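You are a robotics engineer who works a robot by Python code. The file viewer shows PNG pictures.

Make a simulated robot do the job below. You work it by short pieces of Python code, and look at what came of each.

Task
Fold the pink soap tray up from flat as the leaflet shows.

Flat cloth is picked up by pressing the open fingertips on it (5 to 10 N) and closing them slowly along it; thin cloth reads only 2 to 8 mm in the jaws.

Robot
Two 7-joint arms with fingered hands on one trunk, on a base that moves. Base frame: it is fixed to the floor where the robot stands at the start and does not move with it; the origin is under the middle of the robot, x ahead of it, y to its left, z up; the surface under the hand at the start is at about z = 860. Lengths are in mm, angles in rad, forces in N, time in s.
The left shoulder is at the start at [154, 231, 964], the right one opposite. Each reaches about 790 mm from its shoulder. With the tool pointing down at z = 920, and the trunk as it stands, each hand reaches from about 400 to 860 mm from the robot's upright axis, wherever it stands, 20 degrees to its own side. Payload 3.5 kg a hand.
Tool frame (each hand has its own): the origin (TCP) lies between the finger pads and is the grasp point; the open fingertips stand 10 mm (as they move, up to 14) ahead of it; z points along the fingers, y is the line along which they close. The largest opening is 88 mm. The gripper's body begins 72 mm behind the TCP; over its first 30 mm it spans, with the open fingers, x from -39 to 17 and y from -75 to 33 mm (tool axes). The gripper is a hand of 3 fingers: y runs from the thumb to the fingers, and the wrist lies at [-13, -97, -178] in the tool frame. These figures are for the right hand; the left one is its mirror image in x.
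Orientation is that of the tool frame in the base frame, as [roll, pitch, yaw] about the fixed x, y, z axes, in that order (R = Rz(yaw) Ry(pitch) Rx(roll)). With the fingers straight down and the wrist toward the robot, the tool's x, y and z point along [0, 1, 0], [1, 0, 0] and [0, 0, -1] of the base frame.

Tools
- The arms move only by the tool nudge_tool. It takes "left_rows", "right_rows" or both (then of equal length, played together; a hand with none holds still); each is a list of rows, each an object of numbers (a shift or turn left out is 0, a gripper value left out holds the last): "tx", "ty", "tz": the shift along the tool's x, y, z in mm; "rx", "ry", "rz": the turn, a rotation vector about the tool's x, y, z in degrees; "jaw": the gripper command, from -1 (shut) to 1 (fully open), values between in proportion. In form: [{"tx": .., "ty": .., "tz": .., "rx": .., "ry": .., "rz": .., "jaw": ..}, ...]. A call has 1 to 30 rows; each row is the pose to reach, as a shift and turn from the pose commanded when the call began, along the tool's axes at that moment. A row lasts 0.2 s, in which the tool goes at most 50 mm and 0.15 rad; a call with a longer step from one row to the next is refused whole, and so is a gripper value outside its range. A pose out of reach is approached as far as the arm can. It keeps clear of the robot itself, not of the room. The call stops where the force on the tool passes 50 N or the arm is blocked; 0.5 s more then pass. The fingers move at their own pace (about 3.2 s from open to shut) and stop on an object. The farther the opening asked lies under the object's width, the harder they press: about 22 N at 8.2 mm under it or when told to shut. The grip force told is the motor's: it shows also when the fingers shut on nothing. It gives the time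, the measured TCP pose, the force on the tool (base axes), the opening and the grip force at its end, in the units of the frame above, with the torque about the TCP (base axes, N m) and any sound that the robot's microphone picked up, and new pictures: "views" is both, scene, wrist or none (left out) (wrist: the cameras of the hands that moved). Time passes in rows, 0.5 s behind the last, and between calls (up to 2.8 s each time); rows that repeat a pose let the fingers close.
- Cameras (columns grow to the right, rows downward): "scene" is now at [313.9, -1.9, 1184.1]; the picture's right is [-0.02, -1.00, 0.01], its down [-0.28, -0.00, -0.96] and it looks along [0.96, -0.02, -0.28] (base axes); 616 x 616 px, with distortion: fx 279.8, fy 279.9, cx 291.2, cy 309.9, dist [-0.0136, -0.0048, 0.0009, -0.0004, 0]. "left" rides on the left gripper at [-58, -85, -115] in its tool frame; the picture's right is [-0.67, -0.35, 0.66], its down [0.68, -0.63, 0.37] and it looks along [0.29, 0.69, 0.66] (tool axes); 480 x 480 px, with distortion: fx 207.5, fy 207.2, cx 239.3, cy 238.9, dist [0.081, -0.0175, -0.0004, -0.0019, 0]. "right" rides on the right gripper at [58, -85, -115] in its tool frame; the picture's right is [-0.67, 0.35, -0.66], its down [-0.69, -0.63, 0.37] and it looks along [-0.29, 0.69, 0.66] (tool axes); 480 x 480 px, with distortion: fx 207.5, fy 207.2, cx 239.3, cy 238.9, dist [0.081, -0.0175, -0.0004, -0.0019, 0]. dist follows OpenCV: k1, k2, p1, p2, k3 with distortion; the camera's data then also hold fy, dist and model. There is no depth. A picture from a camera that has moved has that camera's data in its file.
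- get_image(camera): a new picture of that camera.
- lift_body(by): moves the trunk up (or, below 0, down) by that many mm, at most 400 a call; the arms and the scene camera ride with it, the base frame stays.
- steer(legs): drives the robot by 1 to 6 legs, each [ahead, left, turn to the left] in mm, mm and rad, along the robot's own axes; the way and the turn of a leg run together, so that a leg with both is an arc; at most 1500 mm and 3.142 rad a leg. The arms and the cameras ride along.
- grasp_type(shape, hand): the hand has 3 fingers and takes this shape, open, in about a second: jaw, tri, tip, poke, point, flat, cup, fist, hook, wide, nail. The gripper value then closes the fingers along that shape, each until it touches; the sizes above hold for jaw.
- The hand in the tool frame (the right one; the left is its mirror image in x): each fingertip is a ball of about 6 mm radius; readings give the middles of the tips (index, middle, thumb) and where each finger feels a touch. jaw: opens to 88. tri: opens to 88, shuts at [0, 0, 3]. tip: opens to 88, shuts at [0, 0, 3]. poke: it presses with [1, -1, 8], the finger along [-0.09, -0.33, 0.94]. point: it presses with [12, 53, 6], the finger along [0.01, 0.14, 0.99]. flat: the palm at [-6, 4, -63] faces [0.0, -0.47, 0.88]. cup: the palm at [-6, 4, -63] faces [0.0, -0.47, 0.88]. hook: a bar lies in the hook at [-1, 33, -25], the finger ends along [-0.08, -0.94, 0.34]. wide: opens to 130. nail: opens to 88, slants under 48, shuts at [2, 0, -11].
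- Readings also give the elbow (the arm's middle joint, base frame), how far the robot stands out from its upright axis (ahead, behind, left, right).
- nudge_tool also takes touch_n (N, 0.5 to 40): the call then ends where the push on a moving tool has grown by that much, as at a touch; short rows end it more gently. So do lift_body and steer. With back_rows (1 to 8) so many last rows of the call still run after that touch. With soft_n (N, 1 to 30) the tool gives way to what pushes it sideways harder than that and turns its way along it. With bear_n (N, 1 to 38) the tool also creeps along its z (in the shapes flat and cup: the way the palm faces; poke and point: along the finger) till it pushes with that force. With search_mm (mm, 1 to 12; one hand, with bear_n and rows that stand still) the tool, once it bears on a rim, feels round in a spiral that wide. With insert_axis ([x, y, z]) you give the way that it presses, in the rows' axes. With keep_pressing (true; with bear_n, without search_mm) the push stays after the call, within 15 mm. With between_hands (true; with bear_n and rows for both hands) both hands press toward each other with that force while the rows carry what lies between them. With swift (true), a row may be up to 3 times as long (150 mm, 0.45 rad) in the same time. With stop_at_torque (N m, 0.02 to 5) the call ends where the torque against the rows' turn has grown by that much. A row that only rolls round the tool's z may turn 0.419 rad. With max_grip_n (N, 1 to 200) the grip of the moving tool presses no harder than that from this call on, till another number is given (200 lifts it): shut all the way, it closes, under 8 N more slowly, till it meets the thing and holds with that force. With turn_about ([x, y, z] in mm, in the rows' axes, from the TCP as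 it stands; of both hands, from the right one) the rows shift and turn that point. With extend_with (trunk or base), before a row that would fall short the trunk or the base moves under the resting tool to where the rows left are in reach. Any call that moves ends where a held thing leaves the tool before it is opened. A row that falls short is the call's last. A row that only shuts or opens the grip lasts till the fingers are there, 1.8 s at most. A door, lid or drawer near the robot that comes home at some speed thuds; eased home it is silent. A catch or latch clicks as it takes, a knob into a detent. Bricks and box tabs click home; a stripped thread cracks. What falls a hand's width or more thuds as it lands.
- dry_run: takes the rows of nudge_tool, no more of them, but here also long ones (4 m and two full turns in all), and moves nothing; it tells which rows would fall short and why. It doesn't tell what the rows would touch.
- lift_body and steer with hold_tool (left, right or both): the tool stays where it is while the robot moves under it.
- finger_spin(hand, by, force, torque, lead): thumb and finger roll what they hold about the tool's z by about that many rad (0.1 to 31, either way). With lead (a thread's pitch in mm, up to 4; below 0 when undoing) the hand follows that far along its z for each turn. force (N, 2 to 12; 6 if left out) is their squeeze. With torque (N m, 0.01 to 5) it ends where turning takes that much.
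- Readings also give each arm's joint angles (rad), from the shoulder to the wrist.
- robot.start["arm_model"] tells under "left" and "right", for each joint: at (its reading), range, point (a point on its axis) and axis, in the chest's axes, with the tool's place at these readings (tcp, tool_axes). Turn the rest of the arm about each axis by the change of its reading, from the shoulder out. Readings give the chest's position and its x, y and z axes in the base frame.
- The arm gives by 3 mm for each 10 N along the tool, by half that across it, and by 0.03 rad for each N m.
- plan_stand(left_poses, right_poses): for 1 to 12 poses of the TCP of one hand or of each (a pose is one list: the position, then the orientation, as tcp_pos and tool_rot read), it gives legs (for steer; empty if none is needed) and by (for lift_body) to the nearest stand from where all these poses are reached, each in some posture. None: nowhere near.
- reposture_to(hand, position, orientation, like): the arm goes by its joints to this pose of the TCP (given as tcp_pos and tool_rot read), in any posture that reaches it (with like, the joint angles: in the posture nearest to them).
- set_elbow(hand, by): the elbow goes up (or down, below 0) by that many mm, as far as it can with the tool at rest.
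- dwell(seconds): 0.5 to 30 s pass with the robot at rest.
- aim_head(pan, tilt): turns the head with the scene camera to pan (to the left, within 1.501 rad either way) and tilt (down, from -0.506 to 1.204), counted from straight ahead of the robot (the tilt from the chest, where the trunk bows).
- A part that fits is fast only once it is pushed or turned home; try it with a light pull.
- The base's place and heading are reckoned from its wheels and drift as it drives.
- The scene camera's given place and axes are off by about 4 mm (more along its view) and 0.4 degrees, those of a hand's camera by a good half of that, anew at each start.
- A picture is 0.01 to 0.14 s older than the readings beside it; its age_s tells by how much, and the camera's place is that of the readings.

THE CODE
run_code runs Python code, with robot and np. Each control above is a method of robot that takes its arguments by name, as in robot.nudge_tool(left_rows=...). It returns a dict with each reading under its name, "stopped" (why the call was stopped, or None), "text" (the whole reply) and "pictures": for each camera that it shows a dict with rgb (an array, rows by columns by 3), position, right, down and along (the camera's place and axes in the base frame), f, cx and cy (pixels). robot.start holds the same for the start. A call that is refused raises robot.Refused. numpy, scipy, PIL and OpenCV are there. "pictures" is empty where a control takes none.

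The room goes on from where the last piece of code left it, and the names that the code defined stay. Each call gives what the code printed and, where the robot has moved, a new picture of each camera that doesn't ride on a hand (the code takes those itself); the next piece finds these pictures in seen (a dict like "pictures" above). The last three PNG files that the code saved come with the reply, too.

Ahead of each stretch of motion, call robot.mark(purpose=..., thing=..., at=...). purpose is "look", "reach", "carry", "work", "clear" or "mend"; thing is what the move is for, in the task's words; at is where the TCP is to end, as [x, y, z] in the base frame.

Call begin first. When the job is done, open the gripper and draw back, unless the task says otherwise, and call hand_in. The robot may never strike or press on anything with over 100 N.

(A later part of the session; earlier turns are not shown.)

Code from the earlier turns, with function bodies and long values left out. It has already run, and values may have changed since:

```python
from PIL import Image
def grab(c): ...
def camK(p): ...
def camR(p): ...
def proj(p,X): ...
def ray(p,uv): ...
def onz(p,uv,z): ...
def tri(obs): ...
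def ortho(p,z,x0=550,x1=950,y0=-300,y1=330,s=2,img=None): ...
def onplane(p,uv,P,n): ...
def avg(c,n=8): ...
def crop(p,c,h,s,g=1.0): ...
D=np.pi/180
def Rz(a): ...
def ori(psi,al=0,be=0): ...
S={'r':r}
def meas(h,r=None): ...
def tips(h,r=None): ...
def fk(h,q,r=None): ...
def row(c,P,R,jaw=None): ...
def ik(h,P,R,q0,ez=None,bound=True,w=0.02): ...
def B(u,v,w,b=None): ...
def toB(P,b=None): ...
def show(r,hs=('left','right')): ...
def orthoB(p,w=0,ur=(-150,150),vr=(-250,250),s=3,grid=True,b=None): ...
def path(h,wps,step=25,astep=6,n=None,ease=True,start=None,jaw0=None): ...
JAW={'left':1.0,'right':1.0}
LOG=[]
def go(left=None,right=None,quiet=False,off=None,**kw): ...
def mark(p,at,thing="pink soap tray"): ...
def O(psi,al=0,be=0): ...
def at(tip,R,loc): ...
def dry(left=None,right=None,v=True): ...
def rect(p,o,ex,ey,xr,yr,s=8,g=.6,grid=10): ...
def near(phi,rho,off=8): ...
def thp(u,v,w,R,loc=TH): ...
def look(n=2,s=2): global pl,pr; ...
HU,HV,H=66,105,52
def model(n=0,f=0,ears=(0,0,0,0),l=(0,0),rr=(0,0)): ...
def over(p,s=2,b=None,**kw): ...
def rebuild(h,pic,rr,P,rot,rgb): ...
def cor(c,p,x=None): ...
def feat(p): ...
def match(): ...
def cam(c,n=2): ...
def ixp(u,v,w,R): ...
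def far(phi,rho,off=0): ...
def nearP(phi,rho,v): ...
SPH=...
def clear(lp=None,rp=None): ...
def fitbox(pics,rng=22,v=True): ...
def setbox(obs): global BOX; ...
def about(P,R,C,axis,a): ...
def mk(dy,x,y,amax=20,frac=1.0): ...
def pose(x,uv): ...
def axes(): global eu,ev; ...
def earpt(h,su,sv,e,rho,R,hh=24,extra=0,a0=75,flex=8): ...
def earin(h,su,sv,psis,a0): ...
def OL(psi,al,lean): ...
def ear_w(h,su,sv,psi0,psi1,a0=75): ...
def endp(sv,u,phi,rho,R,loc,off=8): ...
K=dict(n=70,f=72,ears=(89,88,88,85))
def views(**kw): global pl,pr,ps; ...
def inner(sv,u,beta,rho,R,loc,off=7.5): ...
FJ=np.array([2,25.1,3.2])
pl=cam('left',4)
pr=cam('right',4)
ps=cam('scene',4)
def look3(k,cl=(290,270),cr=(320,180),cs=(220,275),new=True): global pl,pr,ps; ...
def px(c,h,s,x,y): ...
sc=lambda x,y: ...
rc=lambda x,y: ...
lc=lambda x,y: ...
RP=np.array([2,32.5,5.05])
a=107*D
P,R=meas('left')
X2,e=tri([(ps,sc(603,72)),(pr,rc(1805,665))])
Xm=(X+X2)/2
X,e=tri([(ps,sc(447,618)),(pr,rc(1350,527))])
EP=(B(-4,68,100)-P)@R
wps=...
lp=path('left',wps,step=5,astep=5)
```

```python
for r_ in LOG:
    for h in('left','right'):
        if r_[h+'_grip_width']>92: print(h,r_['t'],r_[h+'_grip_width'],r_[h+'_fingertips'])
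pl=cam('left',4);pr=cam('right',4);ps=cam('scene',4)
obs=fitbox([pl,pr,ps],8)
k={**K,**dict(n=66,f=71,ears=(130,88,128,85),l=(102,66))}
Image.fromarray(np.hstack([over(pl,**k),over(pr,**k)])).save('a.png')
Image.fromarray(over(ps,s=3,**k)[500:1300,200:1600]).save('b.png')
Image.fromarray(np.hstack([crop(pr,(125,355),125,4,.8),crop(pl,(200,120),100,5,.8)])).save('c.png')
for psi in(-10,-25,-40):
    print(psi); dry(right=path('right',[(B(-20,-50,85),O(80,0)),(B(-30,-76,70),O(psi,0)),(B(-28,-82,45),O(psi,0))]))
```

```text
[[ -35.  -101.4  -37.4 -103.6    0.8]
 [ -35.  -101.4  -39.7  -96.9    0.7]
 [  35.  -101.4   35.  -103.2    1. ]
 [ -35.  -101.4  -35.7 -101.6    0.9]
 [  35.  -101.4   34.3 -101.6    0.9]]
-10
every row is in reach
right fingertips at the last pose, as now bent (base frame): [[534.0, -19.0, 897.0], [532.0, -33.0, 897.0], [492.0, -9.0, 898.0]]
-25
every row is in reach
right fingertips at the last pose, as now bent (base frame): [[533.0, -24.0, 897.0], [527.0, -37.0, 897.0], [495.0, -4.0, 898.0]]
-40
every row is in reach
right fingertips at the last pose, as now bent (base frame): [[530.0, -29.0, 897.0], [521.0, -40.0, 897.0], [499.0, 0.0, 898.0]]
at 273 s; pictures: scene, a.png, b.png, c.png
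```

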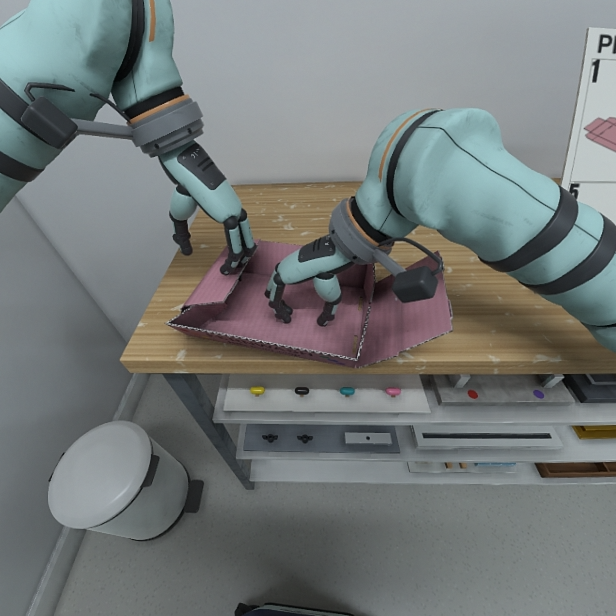

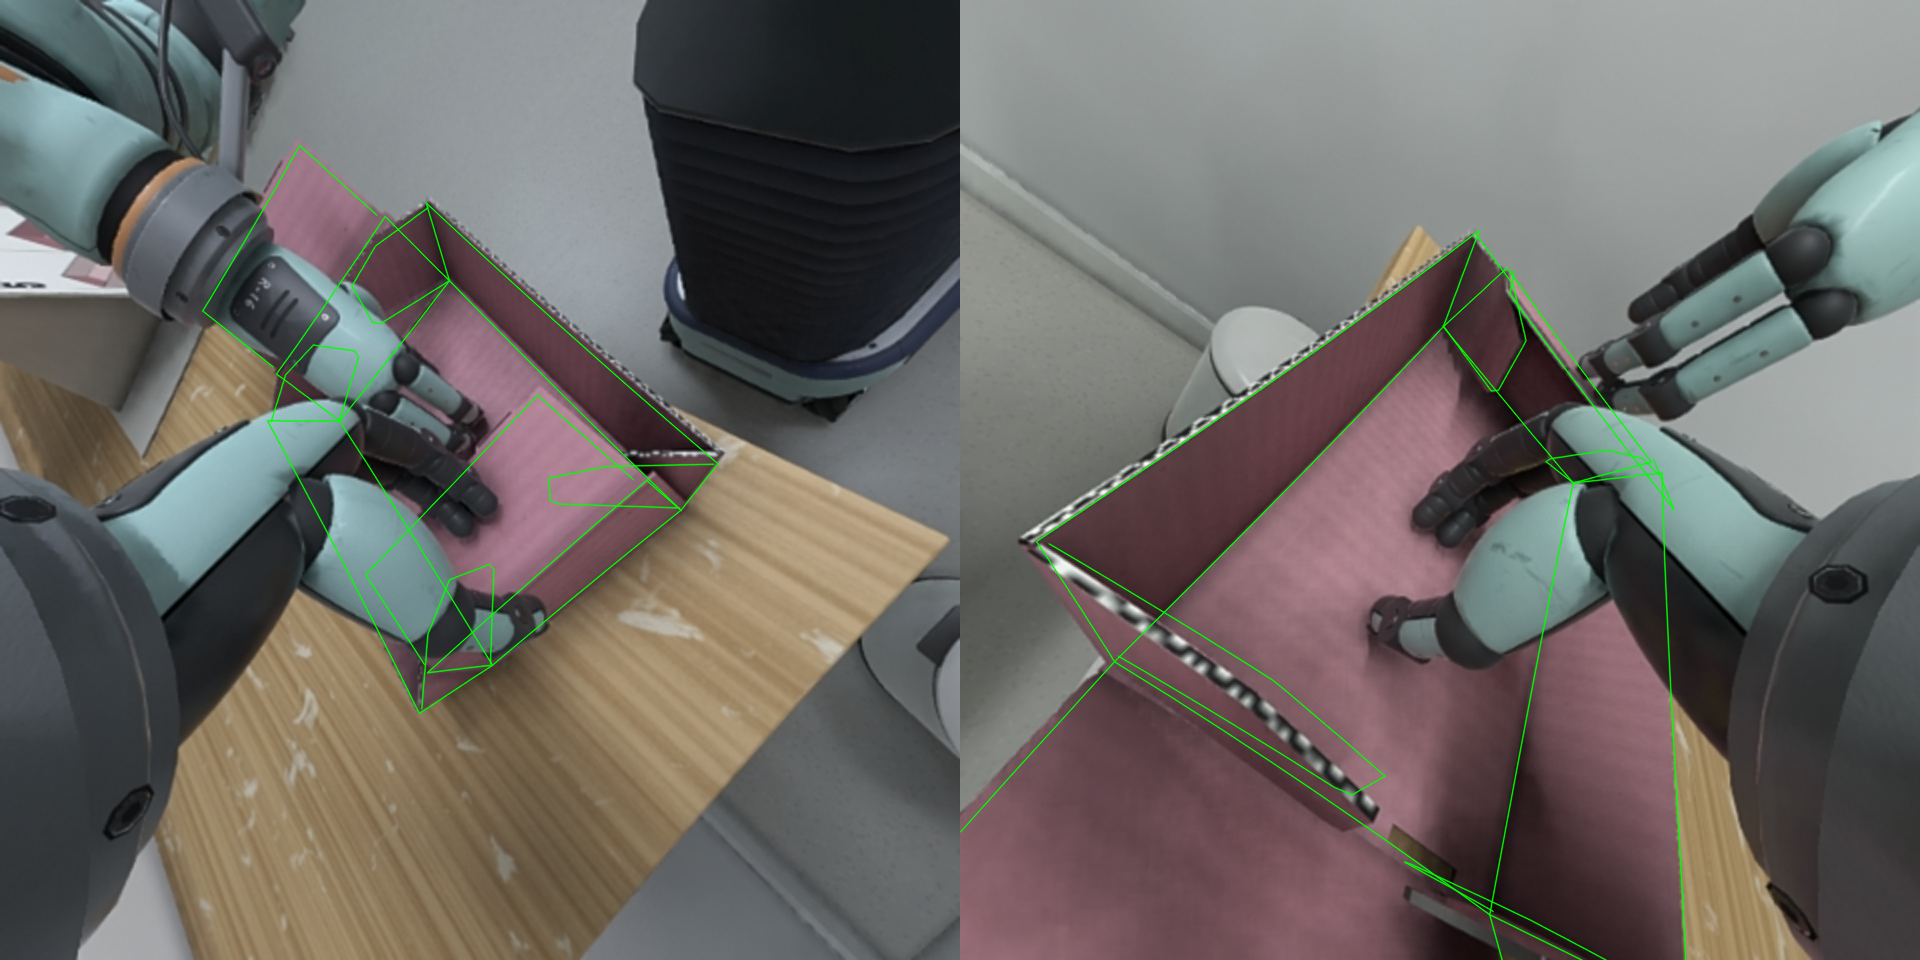

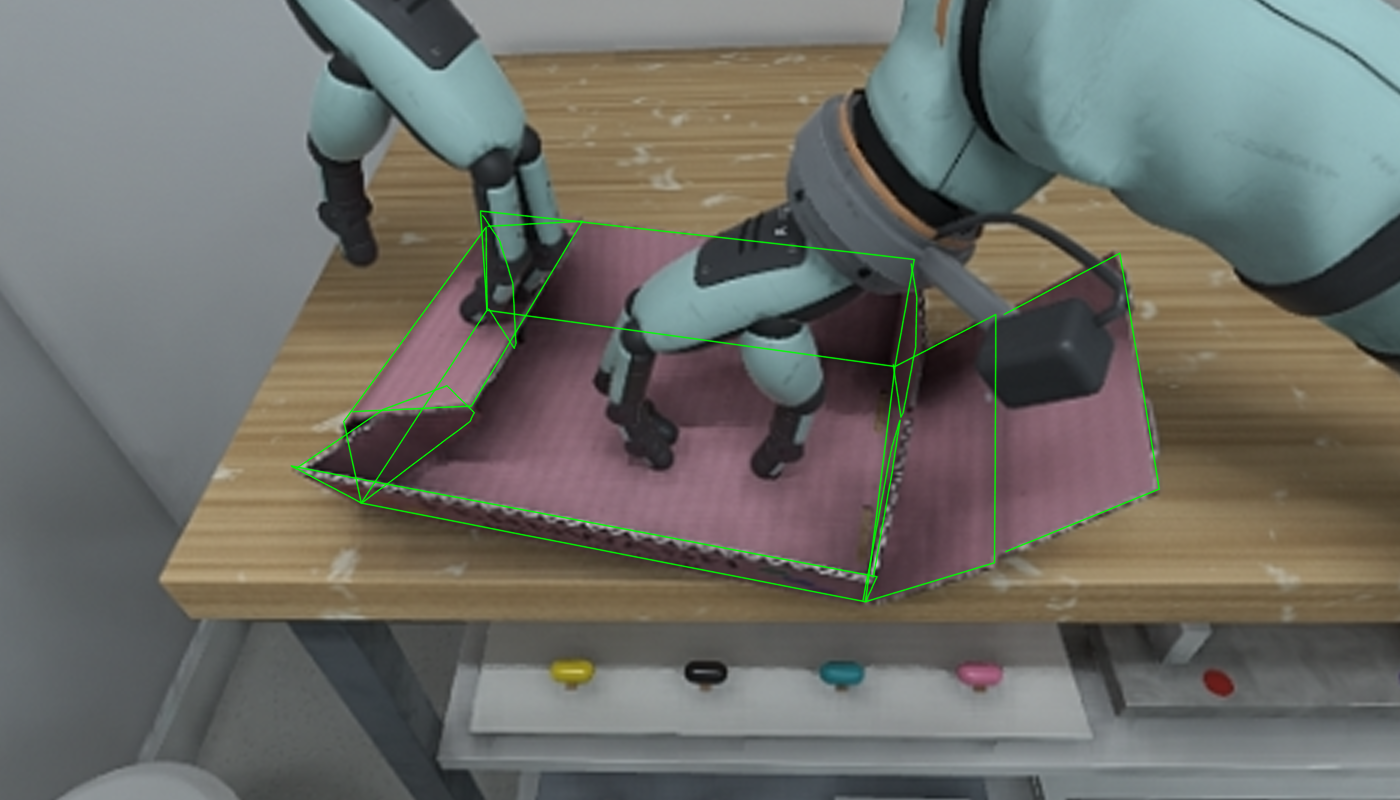

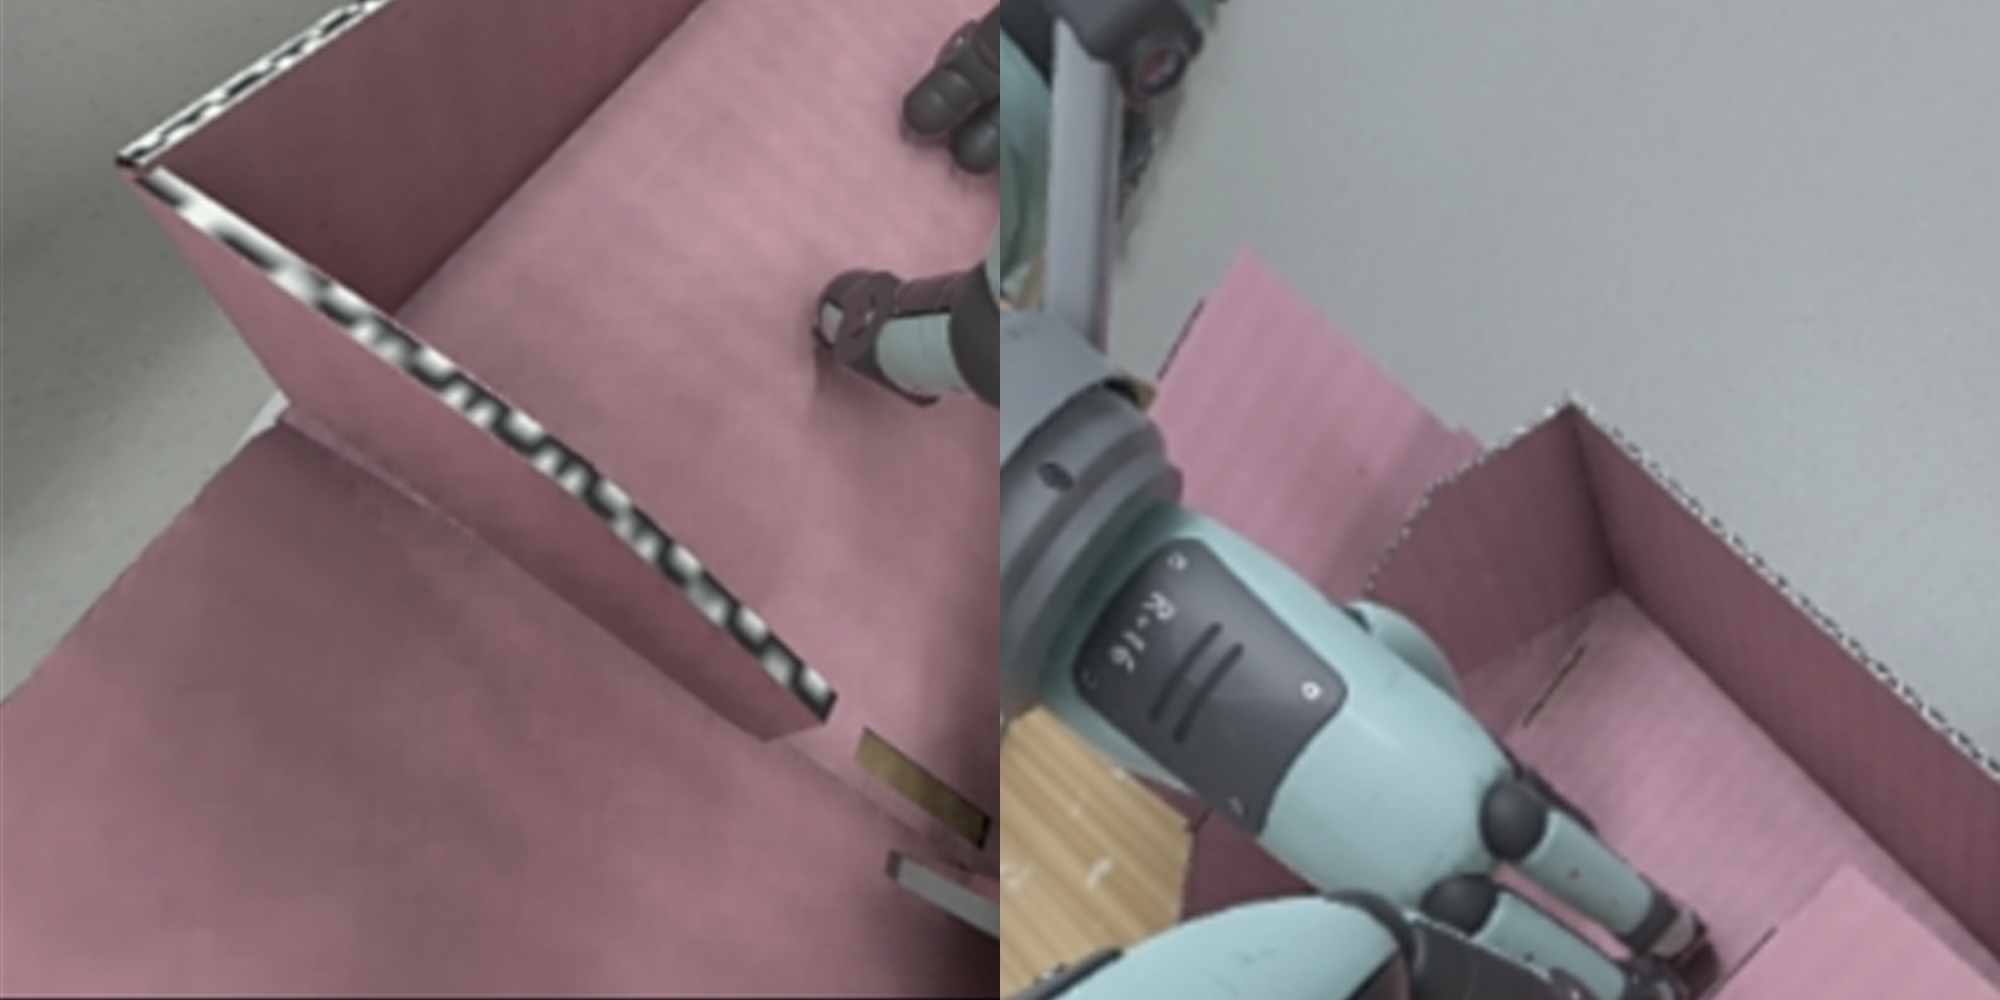

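```python
rp=path('right',[(B(-15,-42,42),O(86,0)),(B(-20,-56,68),O(55,0)),(B(-30,-75,68),O(-25,0))],step=22,astep=7.3)
print(len(rp),clear(rp=rp))
if dry(right=rp):
    mark('reach',rp[-1][0]); r=go(right=rp,off={'right':[0,0,-4.5]})
    if not r['stopped']:
        r=robot.grasp_type(shape='wide',hand='right'); S['r']=r; LOG.append(r); JAW['right']=1; show(r)
    K=dict(n=66,f=71,ears=(130,88,128,85),l=(102,66),rr=(45,3))
    views()
```

```text
21 [ 5.  6.  7.  7. 10. 14. 19. 24. 29. 34. 38. 44. 49. 53. 57. 61. 64. 61. 52. 46. 40.]
every row is in reach
right fingertips at the last pose, as now bent (base frame): [[532.0, -17.0, 920.0], [526.0, -30.0, 920.0], [494.0, 3.0, 921.0]]
t 278.1 stopped: None
right P [512.8  -9.4 927.4] box [-30.5 -74.9  67.9] rot [3.14, 0.008, 0.974] F [-0.1, -0.4, -0.2] T [-0.01, -0.01, -0.02] w 37.4 g 0.0
   tips [[5.8, 25.4, 2.7], [-9.0, 24.2, 3.3], [-0.2, -24.8, 2.5]] box [[-5.0, -80.4, 65.2], [-12.3, -93.3, 64.7], [-53.1, -64.6, 65.4]]
   q [2.656, 0.712, -1.66, 1.84, 2.398, -2.075, 2.862] elbow [383.2, -244.0, 1162.1]
   left_touch : [[-8.1, 27.0, 10.6], [7.9, 29.7, 7.2], None]
   right joints allow a turn about the tool's z of : [0.524, -2.793]
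t 279.0 stopped: None
left P [563.3 143.1 940.6] box [-5.1 83.8 81.1] rot [-2.791, 0.001, -0.167] F [-0.1, -0.4, 1.5] T [-0.06, 0.01, 0.02] w 38.6 g 0.0
   tips [[-5.0, 26.0, 2.6], [9.5, 25.3, 2.7], [0.1, -26.4, 2.9]] box [[-10.3, 60.3, 69.7], [4.2, 60.9, 69.9], [-4.9, 109.5, 87.4]]
   q [1.944, 1.004, -0.848, 1.536, 2.724, -2.285, 0.19] elbow [416.9, 371.4, 1011.0]
right P [512.9  -9.3 927.5] box [-30.4 -74.8  68. ] rot [3.14, 0.008, 0.974] F [0.2, -0.1, -0.5] T [-0.02, -0.03, 0.0] w 127.2 g 0.1
   tips [[5.2, 67.9, -9.5], [-9.1, 69.0, -9.5], [-0.7, -68.6, -11.0]] box [[33.4, -98.6, 77.6], [28.3, -112.0, 77.7], [-92.9, -46.4, 78.9]]
   q [2.658, 0.712, -1.66, 1.838, 2.398, -2.075, 2.862] elbow [383.2, -244.0, 1162.1]
   left_touch : [[-5.0, 26.7, 8.9], None, None]
at 279 s; pictures: scene, a.png, b.png
```

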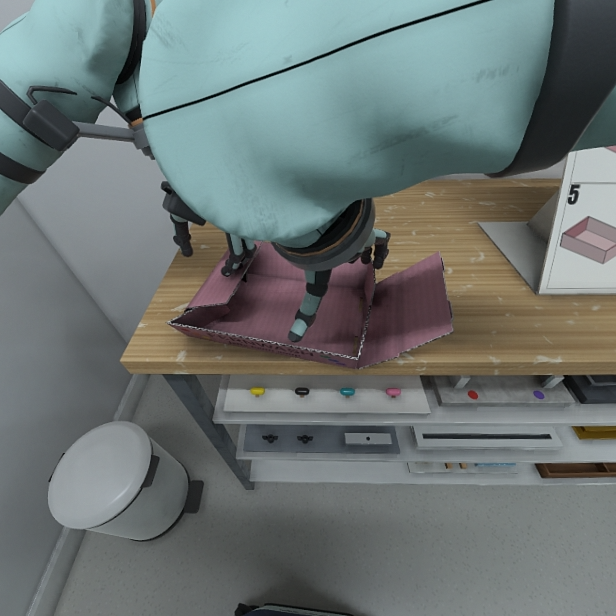

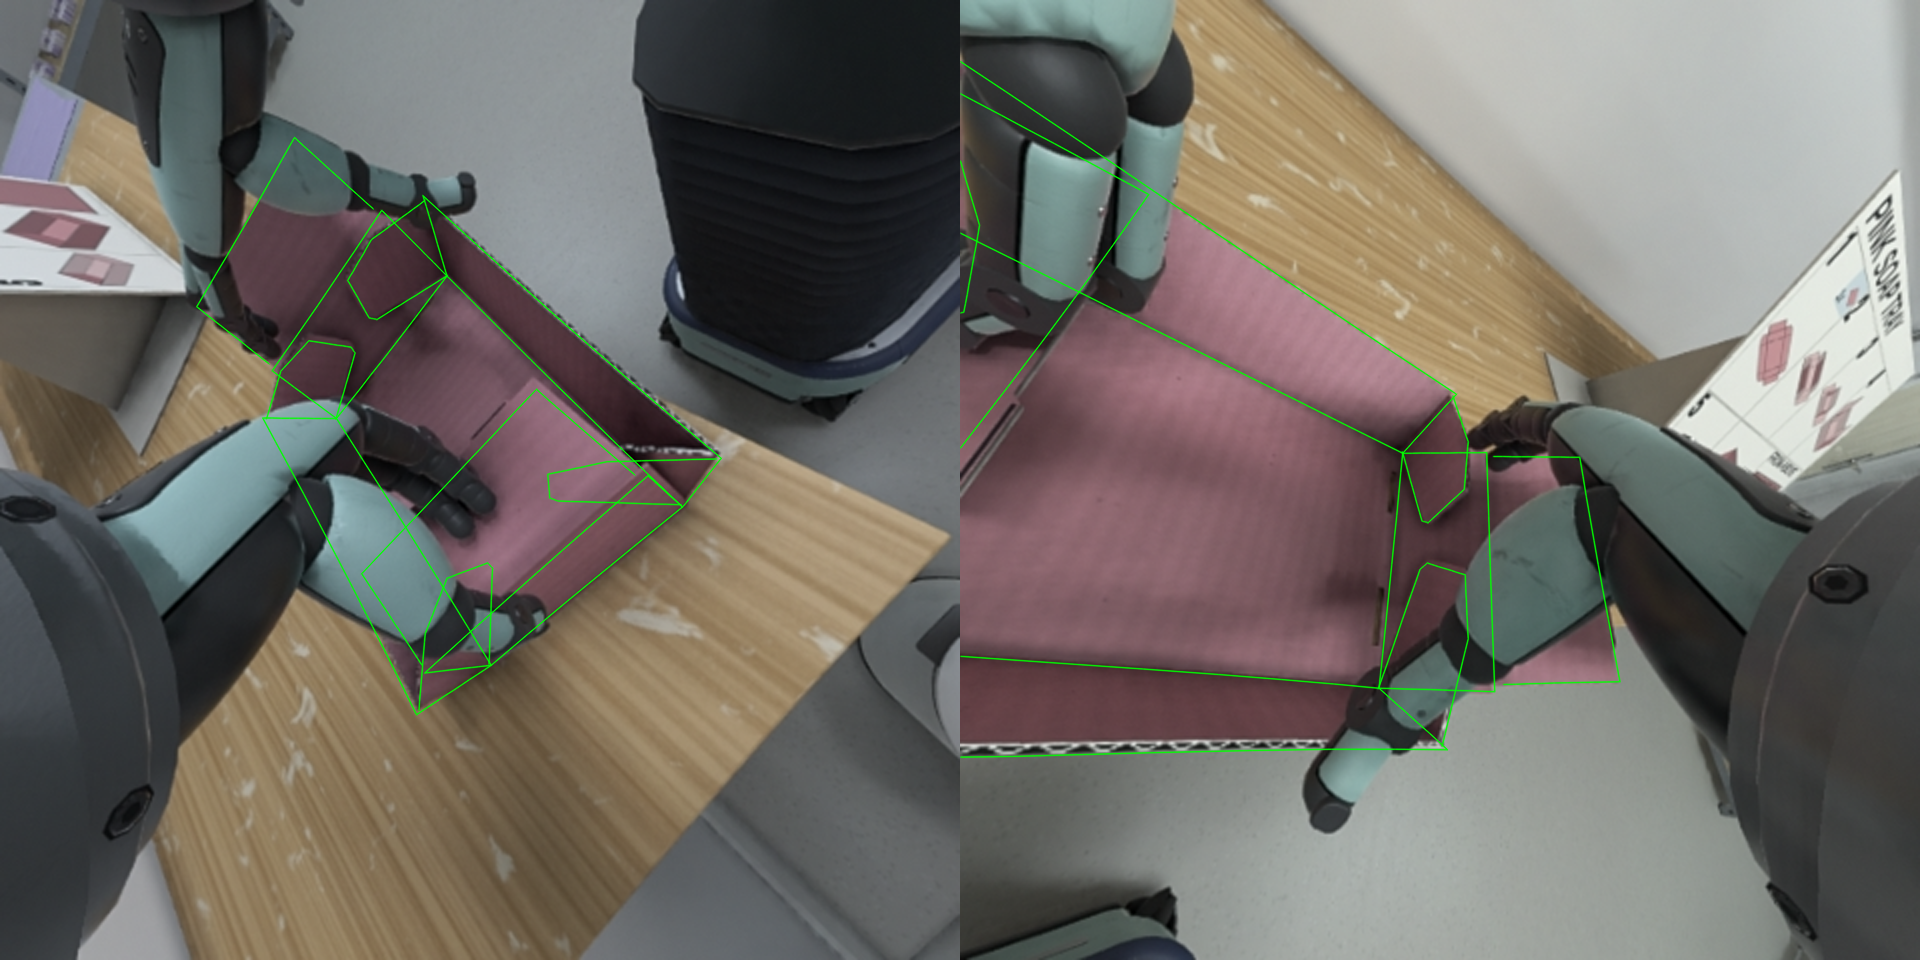

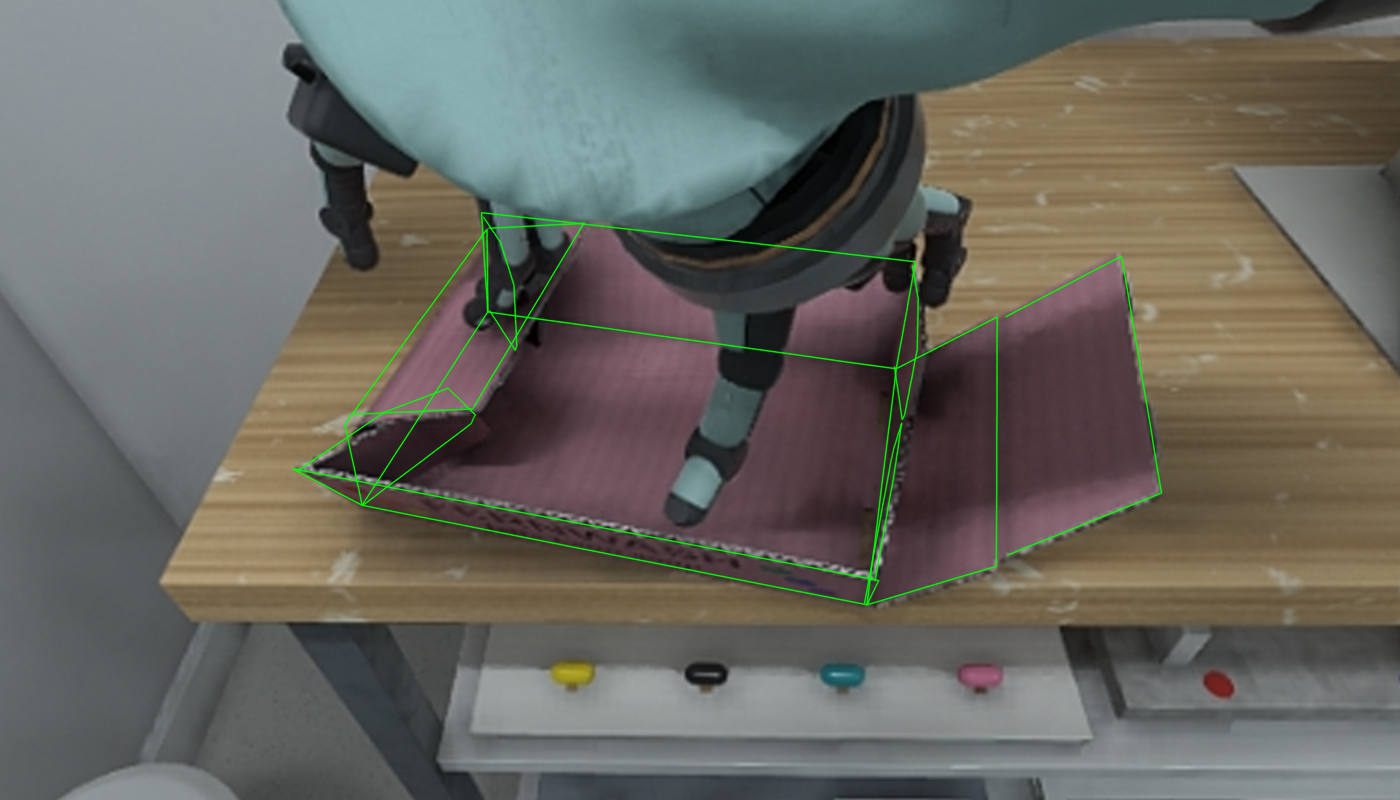

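```python
def oc(p,c,h,s,k): return over(p,s=s,**{**K,**k})[(c[1]-h)*s:(c[1]+h)*s,(c[0]-h)*s:(c[0]+h)*s]
Image.fromarray(np.hstack([crop(pl,(175,140),70,7,.7),crop(pr,(250,240),70,7,.7)])).save('a.png')
Image.fromarray(np.hstack([oc(pl,(175,140),70,7,{}),oc(pr,(250,240),70,7,{})])).save('b.png')
Image.fromarray(np.hstack([crop(ps,(340,300),70,7,.7),crop(pr,(220,360),70,7,.7)])).save('c.png')
obs=fitbox([pl,pr,ps],8)
```

```text
[[ -35.  -101.4  -36.7 -101.6    0.8]
 [ -35.  -101.4  -35.  -100.2    1. ]
 [  35.  -101.4   35.6 -100.2    0.9]
 [ -35.  -101.4  -35.7 -101.6    0.9]
 [  35.  -101.4   34.  -101.6    0.9]]
at 279 s; pictures: a.png, b.png, c.png
```

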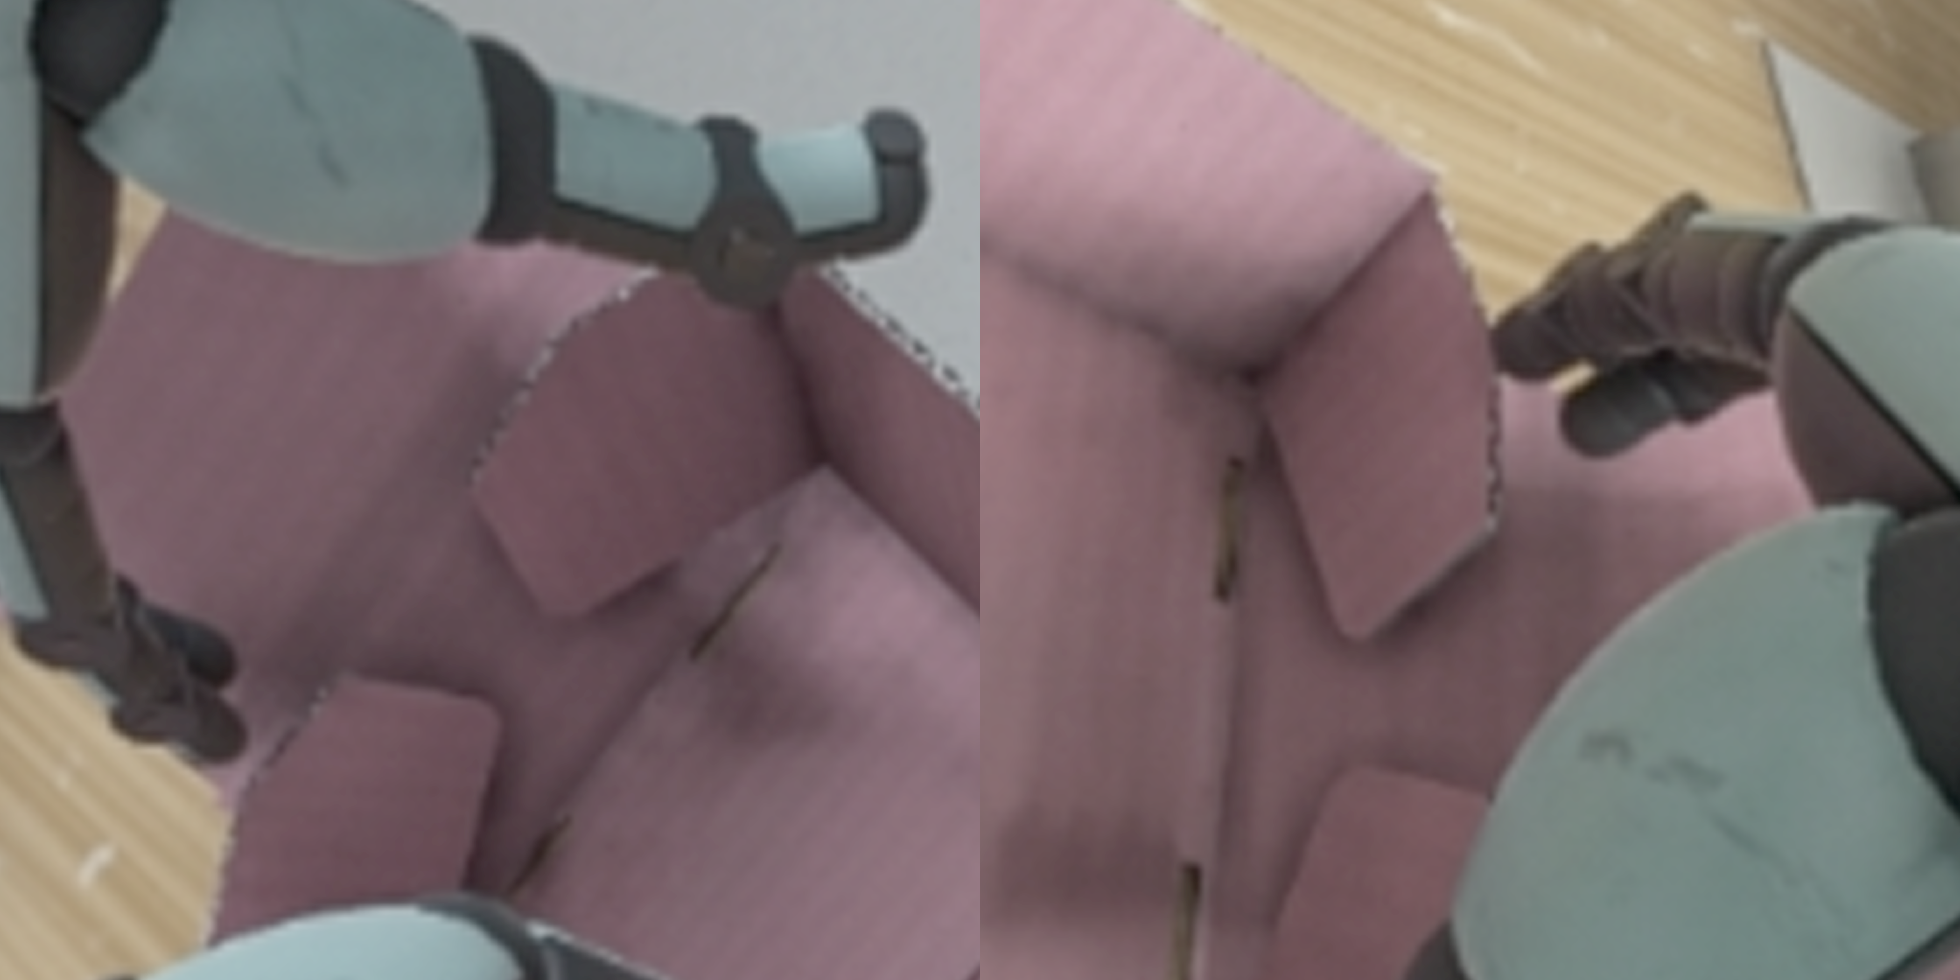

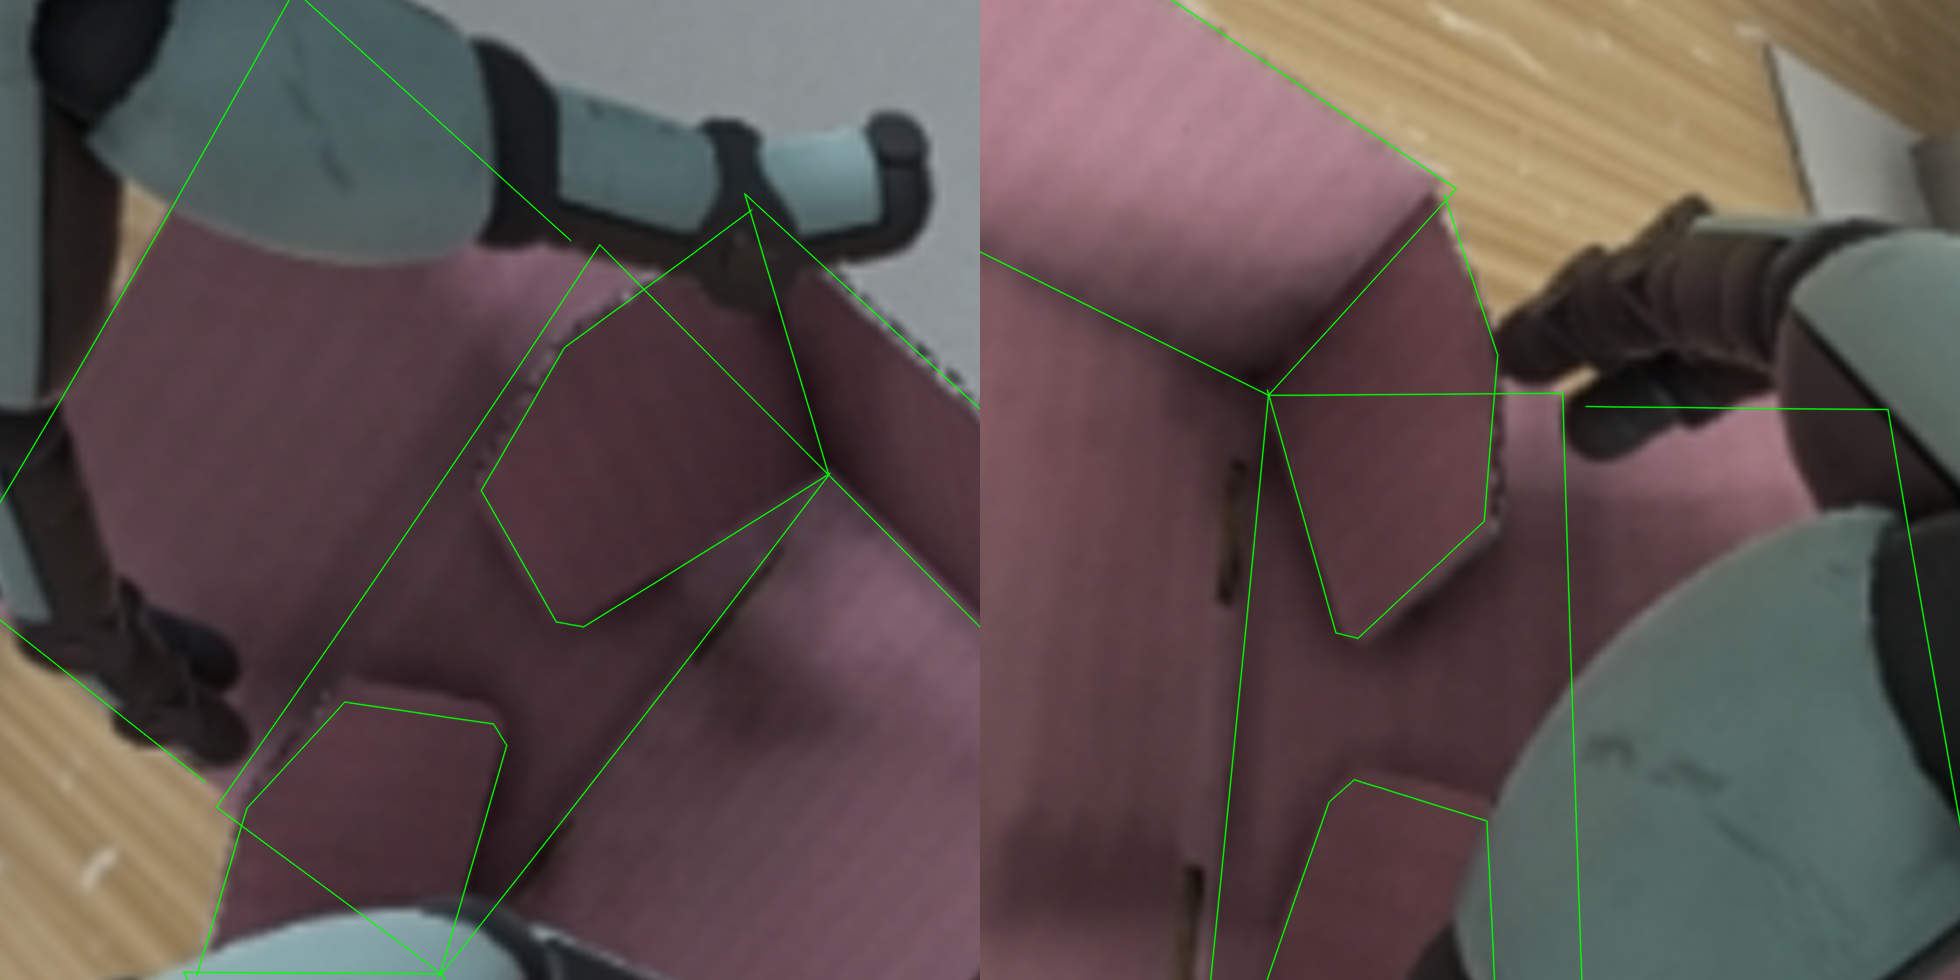

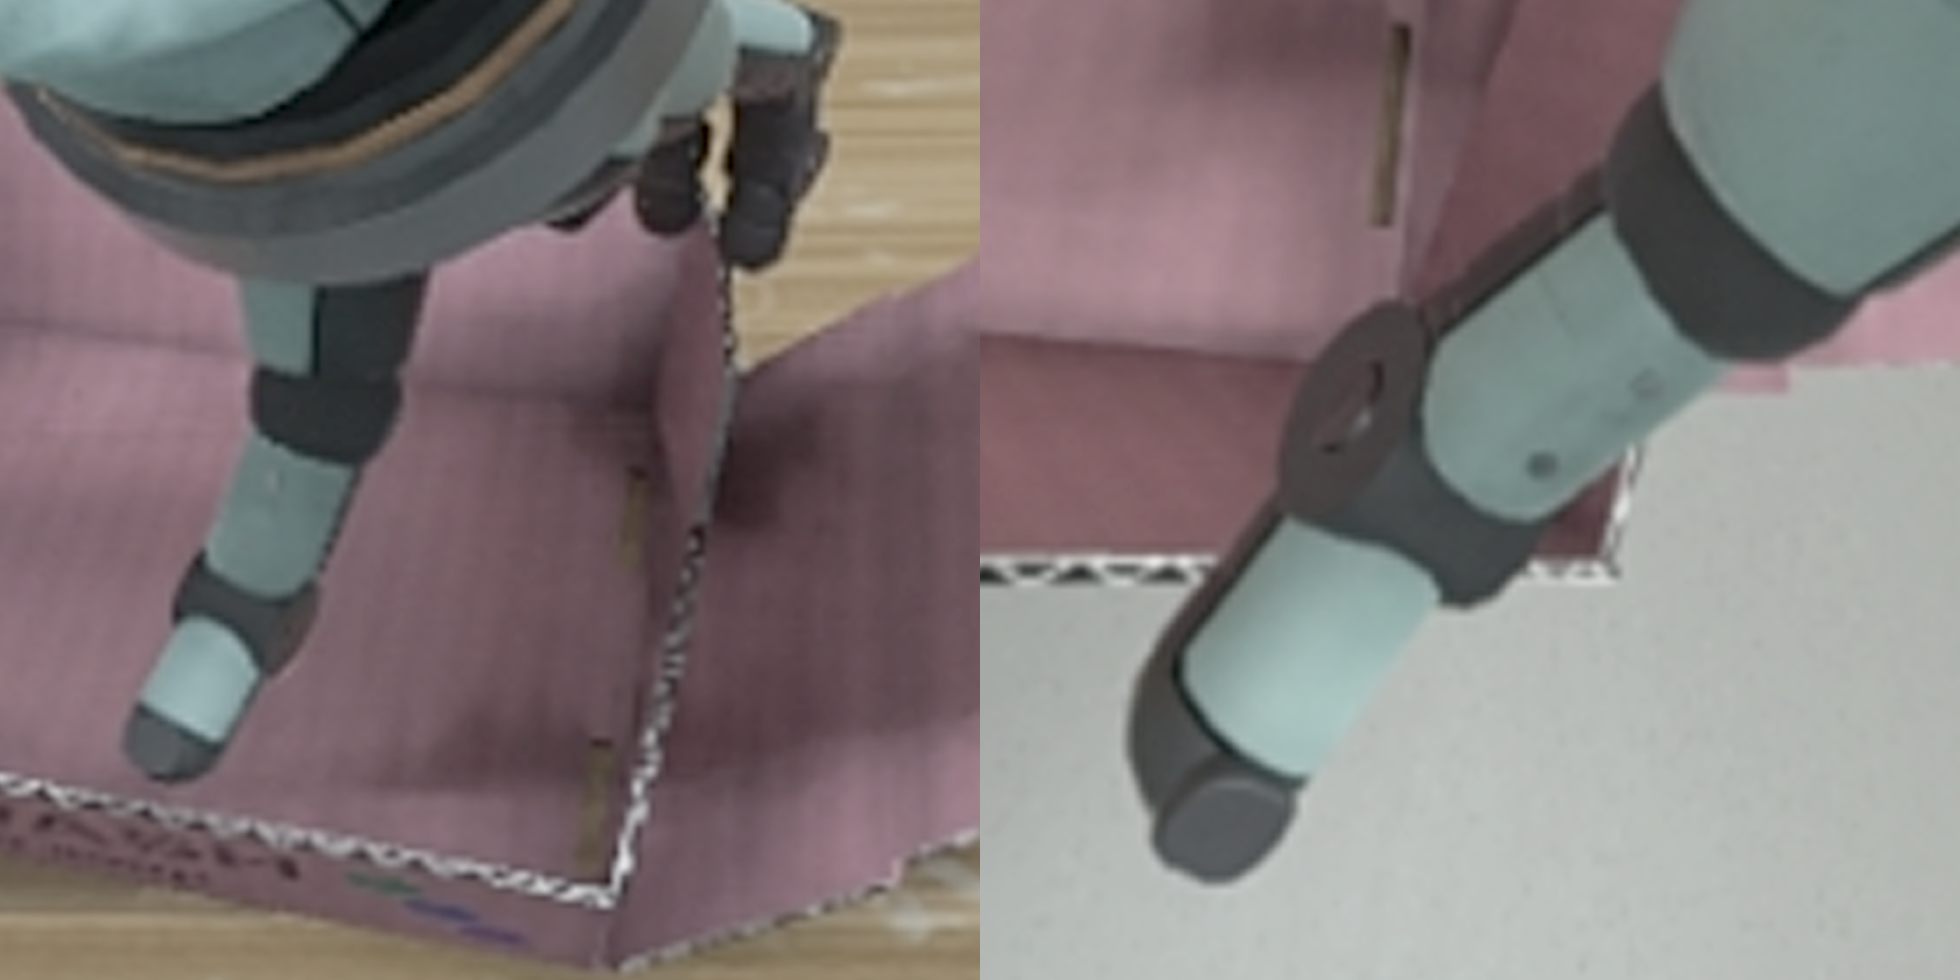

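```python
l1=lambda x,y:px((175,140),70,7,x,y); r1=lambda x,y:px((250,240),70,7,x-980,y); s1=lambda x,y:px((340,300),70,7,x,y); r2=lambda x,y:px((220,360),70,7,x-980,y)
P,R=meas('right')
for nm,o in [('index',[(pl,l1(213,730)),(pr,r1(1528,347)),(ps,s1(668,203))]),('middle',[(pl,l1(207,660)),(pr,r1(1597,423)),(ps,s1(752,237))]),
 ('eartip',[(pl,l1(340,676)),(pr,r1(1495,525)),(ps,s1(732,372))]),('earcorner',[(pl,l1(245,788)),(pr,r1(1492,347))]),('earbot',[(pl,l1(492,703)),(pr,r1(1362,640))]),
 ('thumb',[(pl,l1(868,200)),(pr,r2(1218,735)),(ps,s1(175,735))]),('IP',[(pl,l1(738,208)),(pr,r2(1410,460)),(ps,s1(248,610))]),('MCP',[(pl,l1(510,150)),(pr,r2(1740,230)),(ps,s1(325,410))]),
 ('nearcorner',[(pr,r2(1612,570)),(ps,s1(612,897))])]:
    X,e=tri(o); print(nm,toB(X).round(1),((X-P)@R).round(1),e)
```

```text
index [ 31.7 -96.9  75.8] [ 6.1 65.6 -7.7] [0.9, 1.2, 1.0]
middle [  26.5 -110.8   74.7] [-8.7 66.9 -6.5] [1.0, 0.9, 1.0]
eartip [  18.9 -111.9   53.4] [-12.8  60.3  14.8] [1.0, 1.1, 0.5]
earcorner [  39.9 -100.    64.1] [ 6.8 74.4  4. ] [0.2, 0.2]
earbot [   7.3 -106.5   29.8] [-12.6  47.5  38.4] [0.6, 0.6]
thumb [-93.4 -45.2  76.4] [  0.2 -69.6  -8.5] [1.1, 1.4, 0.5]
IP [-79.8 -51.3  86.3] [  0.3 -54.6 -18.4] [1.5, 1.6, 1.0]
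MCP [-66.  -58.5 109.6] [ -0.6 -39.1 -41.6] [1.1, 0.5, 0.7]
nearcorner [ -85.5 -103.4   47.5] [-49.  -37.9  20.8] [0.2, 0.2]
at 279 s; pictures: none, as the robot has not moved
```

```python
FW=np.array([-2,68.5,-9.5])
Rr=O(-25,0)
def fa(a,rad=67.4): return 66.5-rad*np.sin(a*D),3+rad*np.cos(a*D)
wps=[thp(35,-110.8,68,Rr,FW),thp(34,-111,61.5,Rr,FW)]+[thp(fa(a,66.6)[0],-111,fa(a,66.6)[1],Rr,FW) for a in(35,41)]+[thp(17.5,-111,47.3,Rr,FW)]
rp=path('right',wps,step=5)
print(len(rp),clear(rp=rp))
if dry(right=rp):
    mark('work',rp[-1][0]); r=go(right=rp,touch_n=6)
    views(f=88)
    Image.fromarray(np.hstack([crop(pl,(185,150),70,7,.7),crop(pr,(250,240),70,7,.7)])).save('c.png')
```

```text
11 [41. 41. 41. 41. 40. 41. 44. 46. 48. 49. 50.]
every row is in reach
right fingertips at the last pose, as now bent (base frame): [[557.0, -47.0, 907.0], [550.0, -59.0, 906.0], [441.0, 26.0, 908.0]]
t 281.7 stopped: None
right P [497.  -12.3 897.2] box [-45.6 -80.3  37.7] rot [3.127, -0.002, 0.974] F [-0.7, -0.4, 3.8] T [-0.18, -0.32, -0.06] w 129.4 g 0.0
   tips [[4.3, 72.6, -14.1], [-10.5, 70.7, -11.5], [0.1, -70.0, -12.8]] box [[21.8, -106.9, 52.9], [13.9, -119.6, 50.2], [-109.2, -50.6, 49.5]]
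   q [2.641, 0.709, -1.686, 1.948, 2.335, -2.018, 2.946] elbow [388.0, -244.2, 1157.5]
   left_touch : [[-7.0, 26.8, 10.4], None, None]
   right_touch : [[2.7, 77.8, -10.9], [-6.2, 69.3, -8.4], None]
   right joints allow a turn about the tool's z of : [0.524, -2.967]
at 282 s; pictures: scene, a.png, b.png, c.png
```

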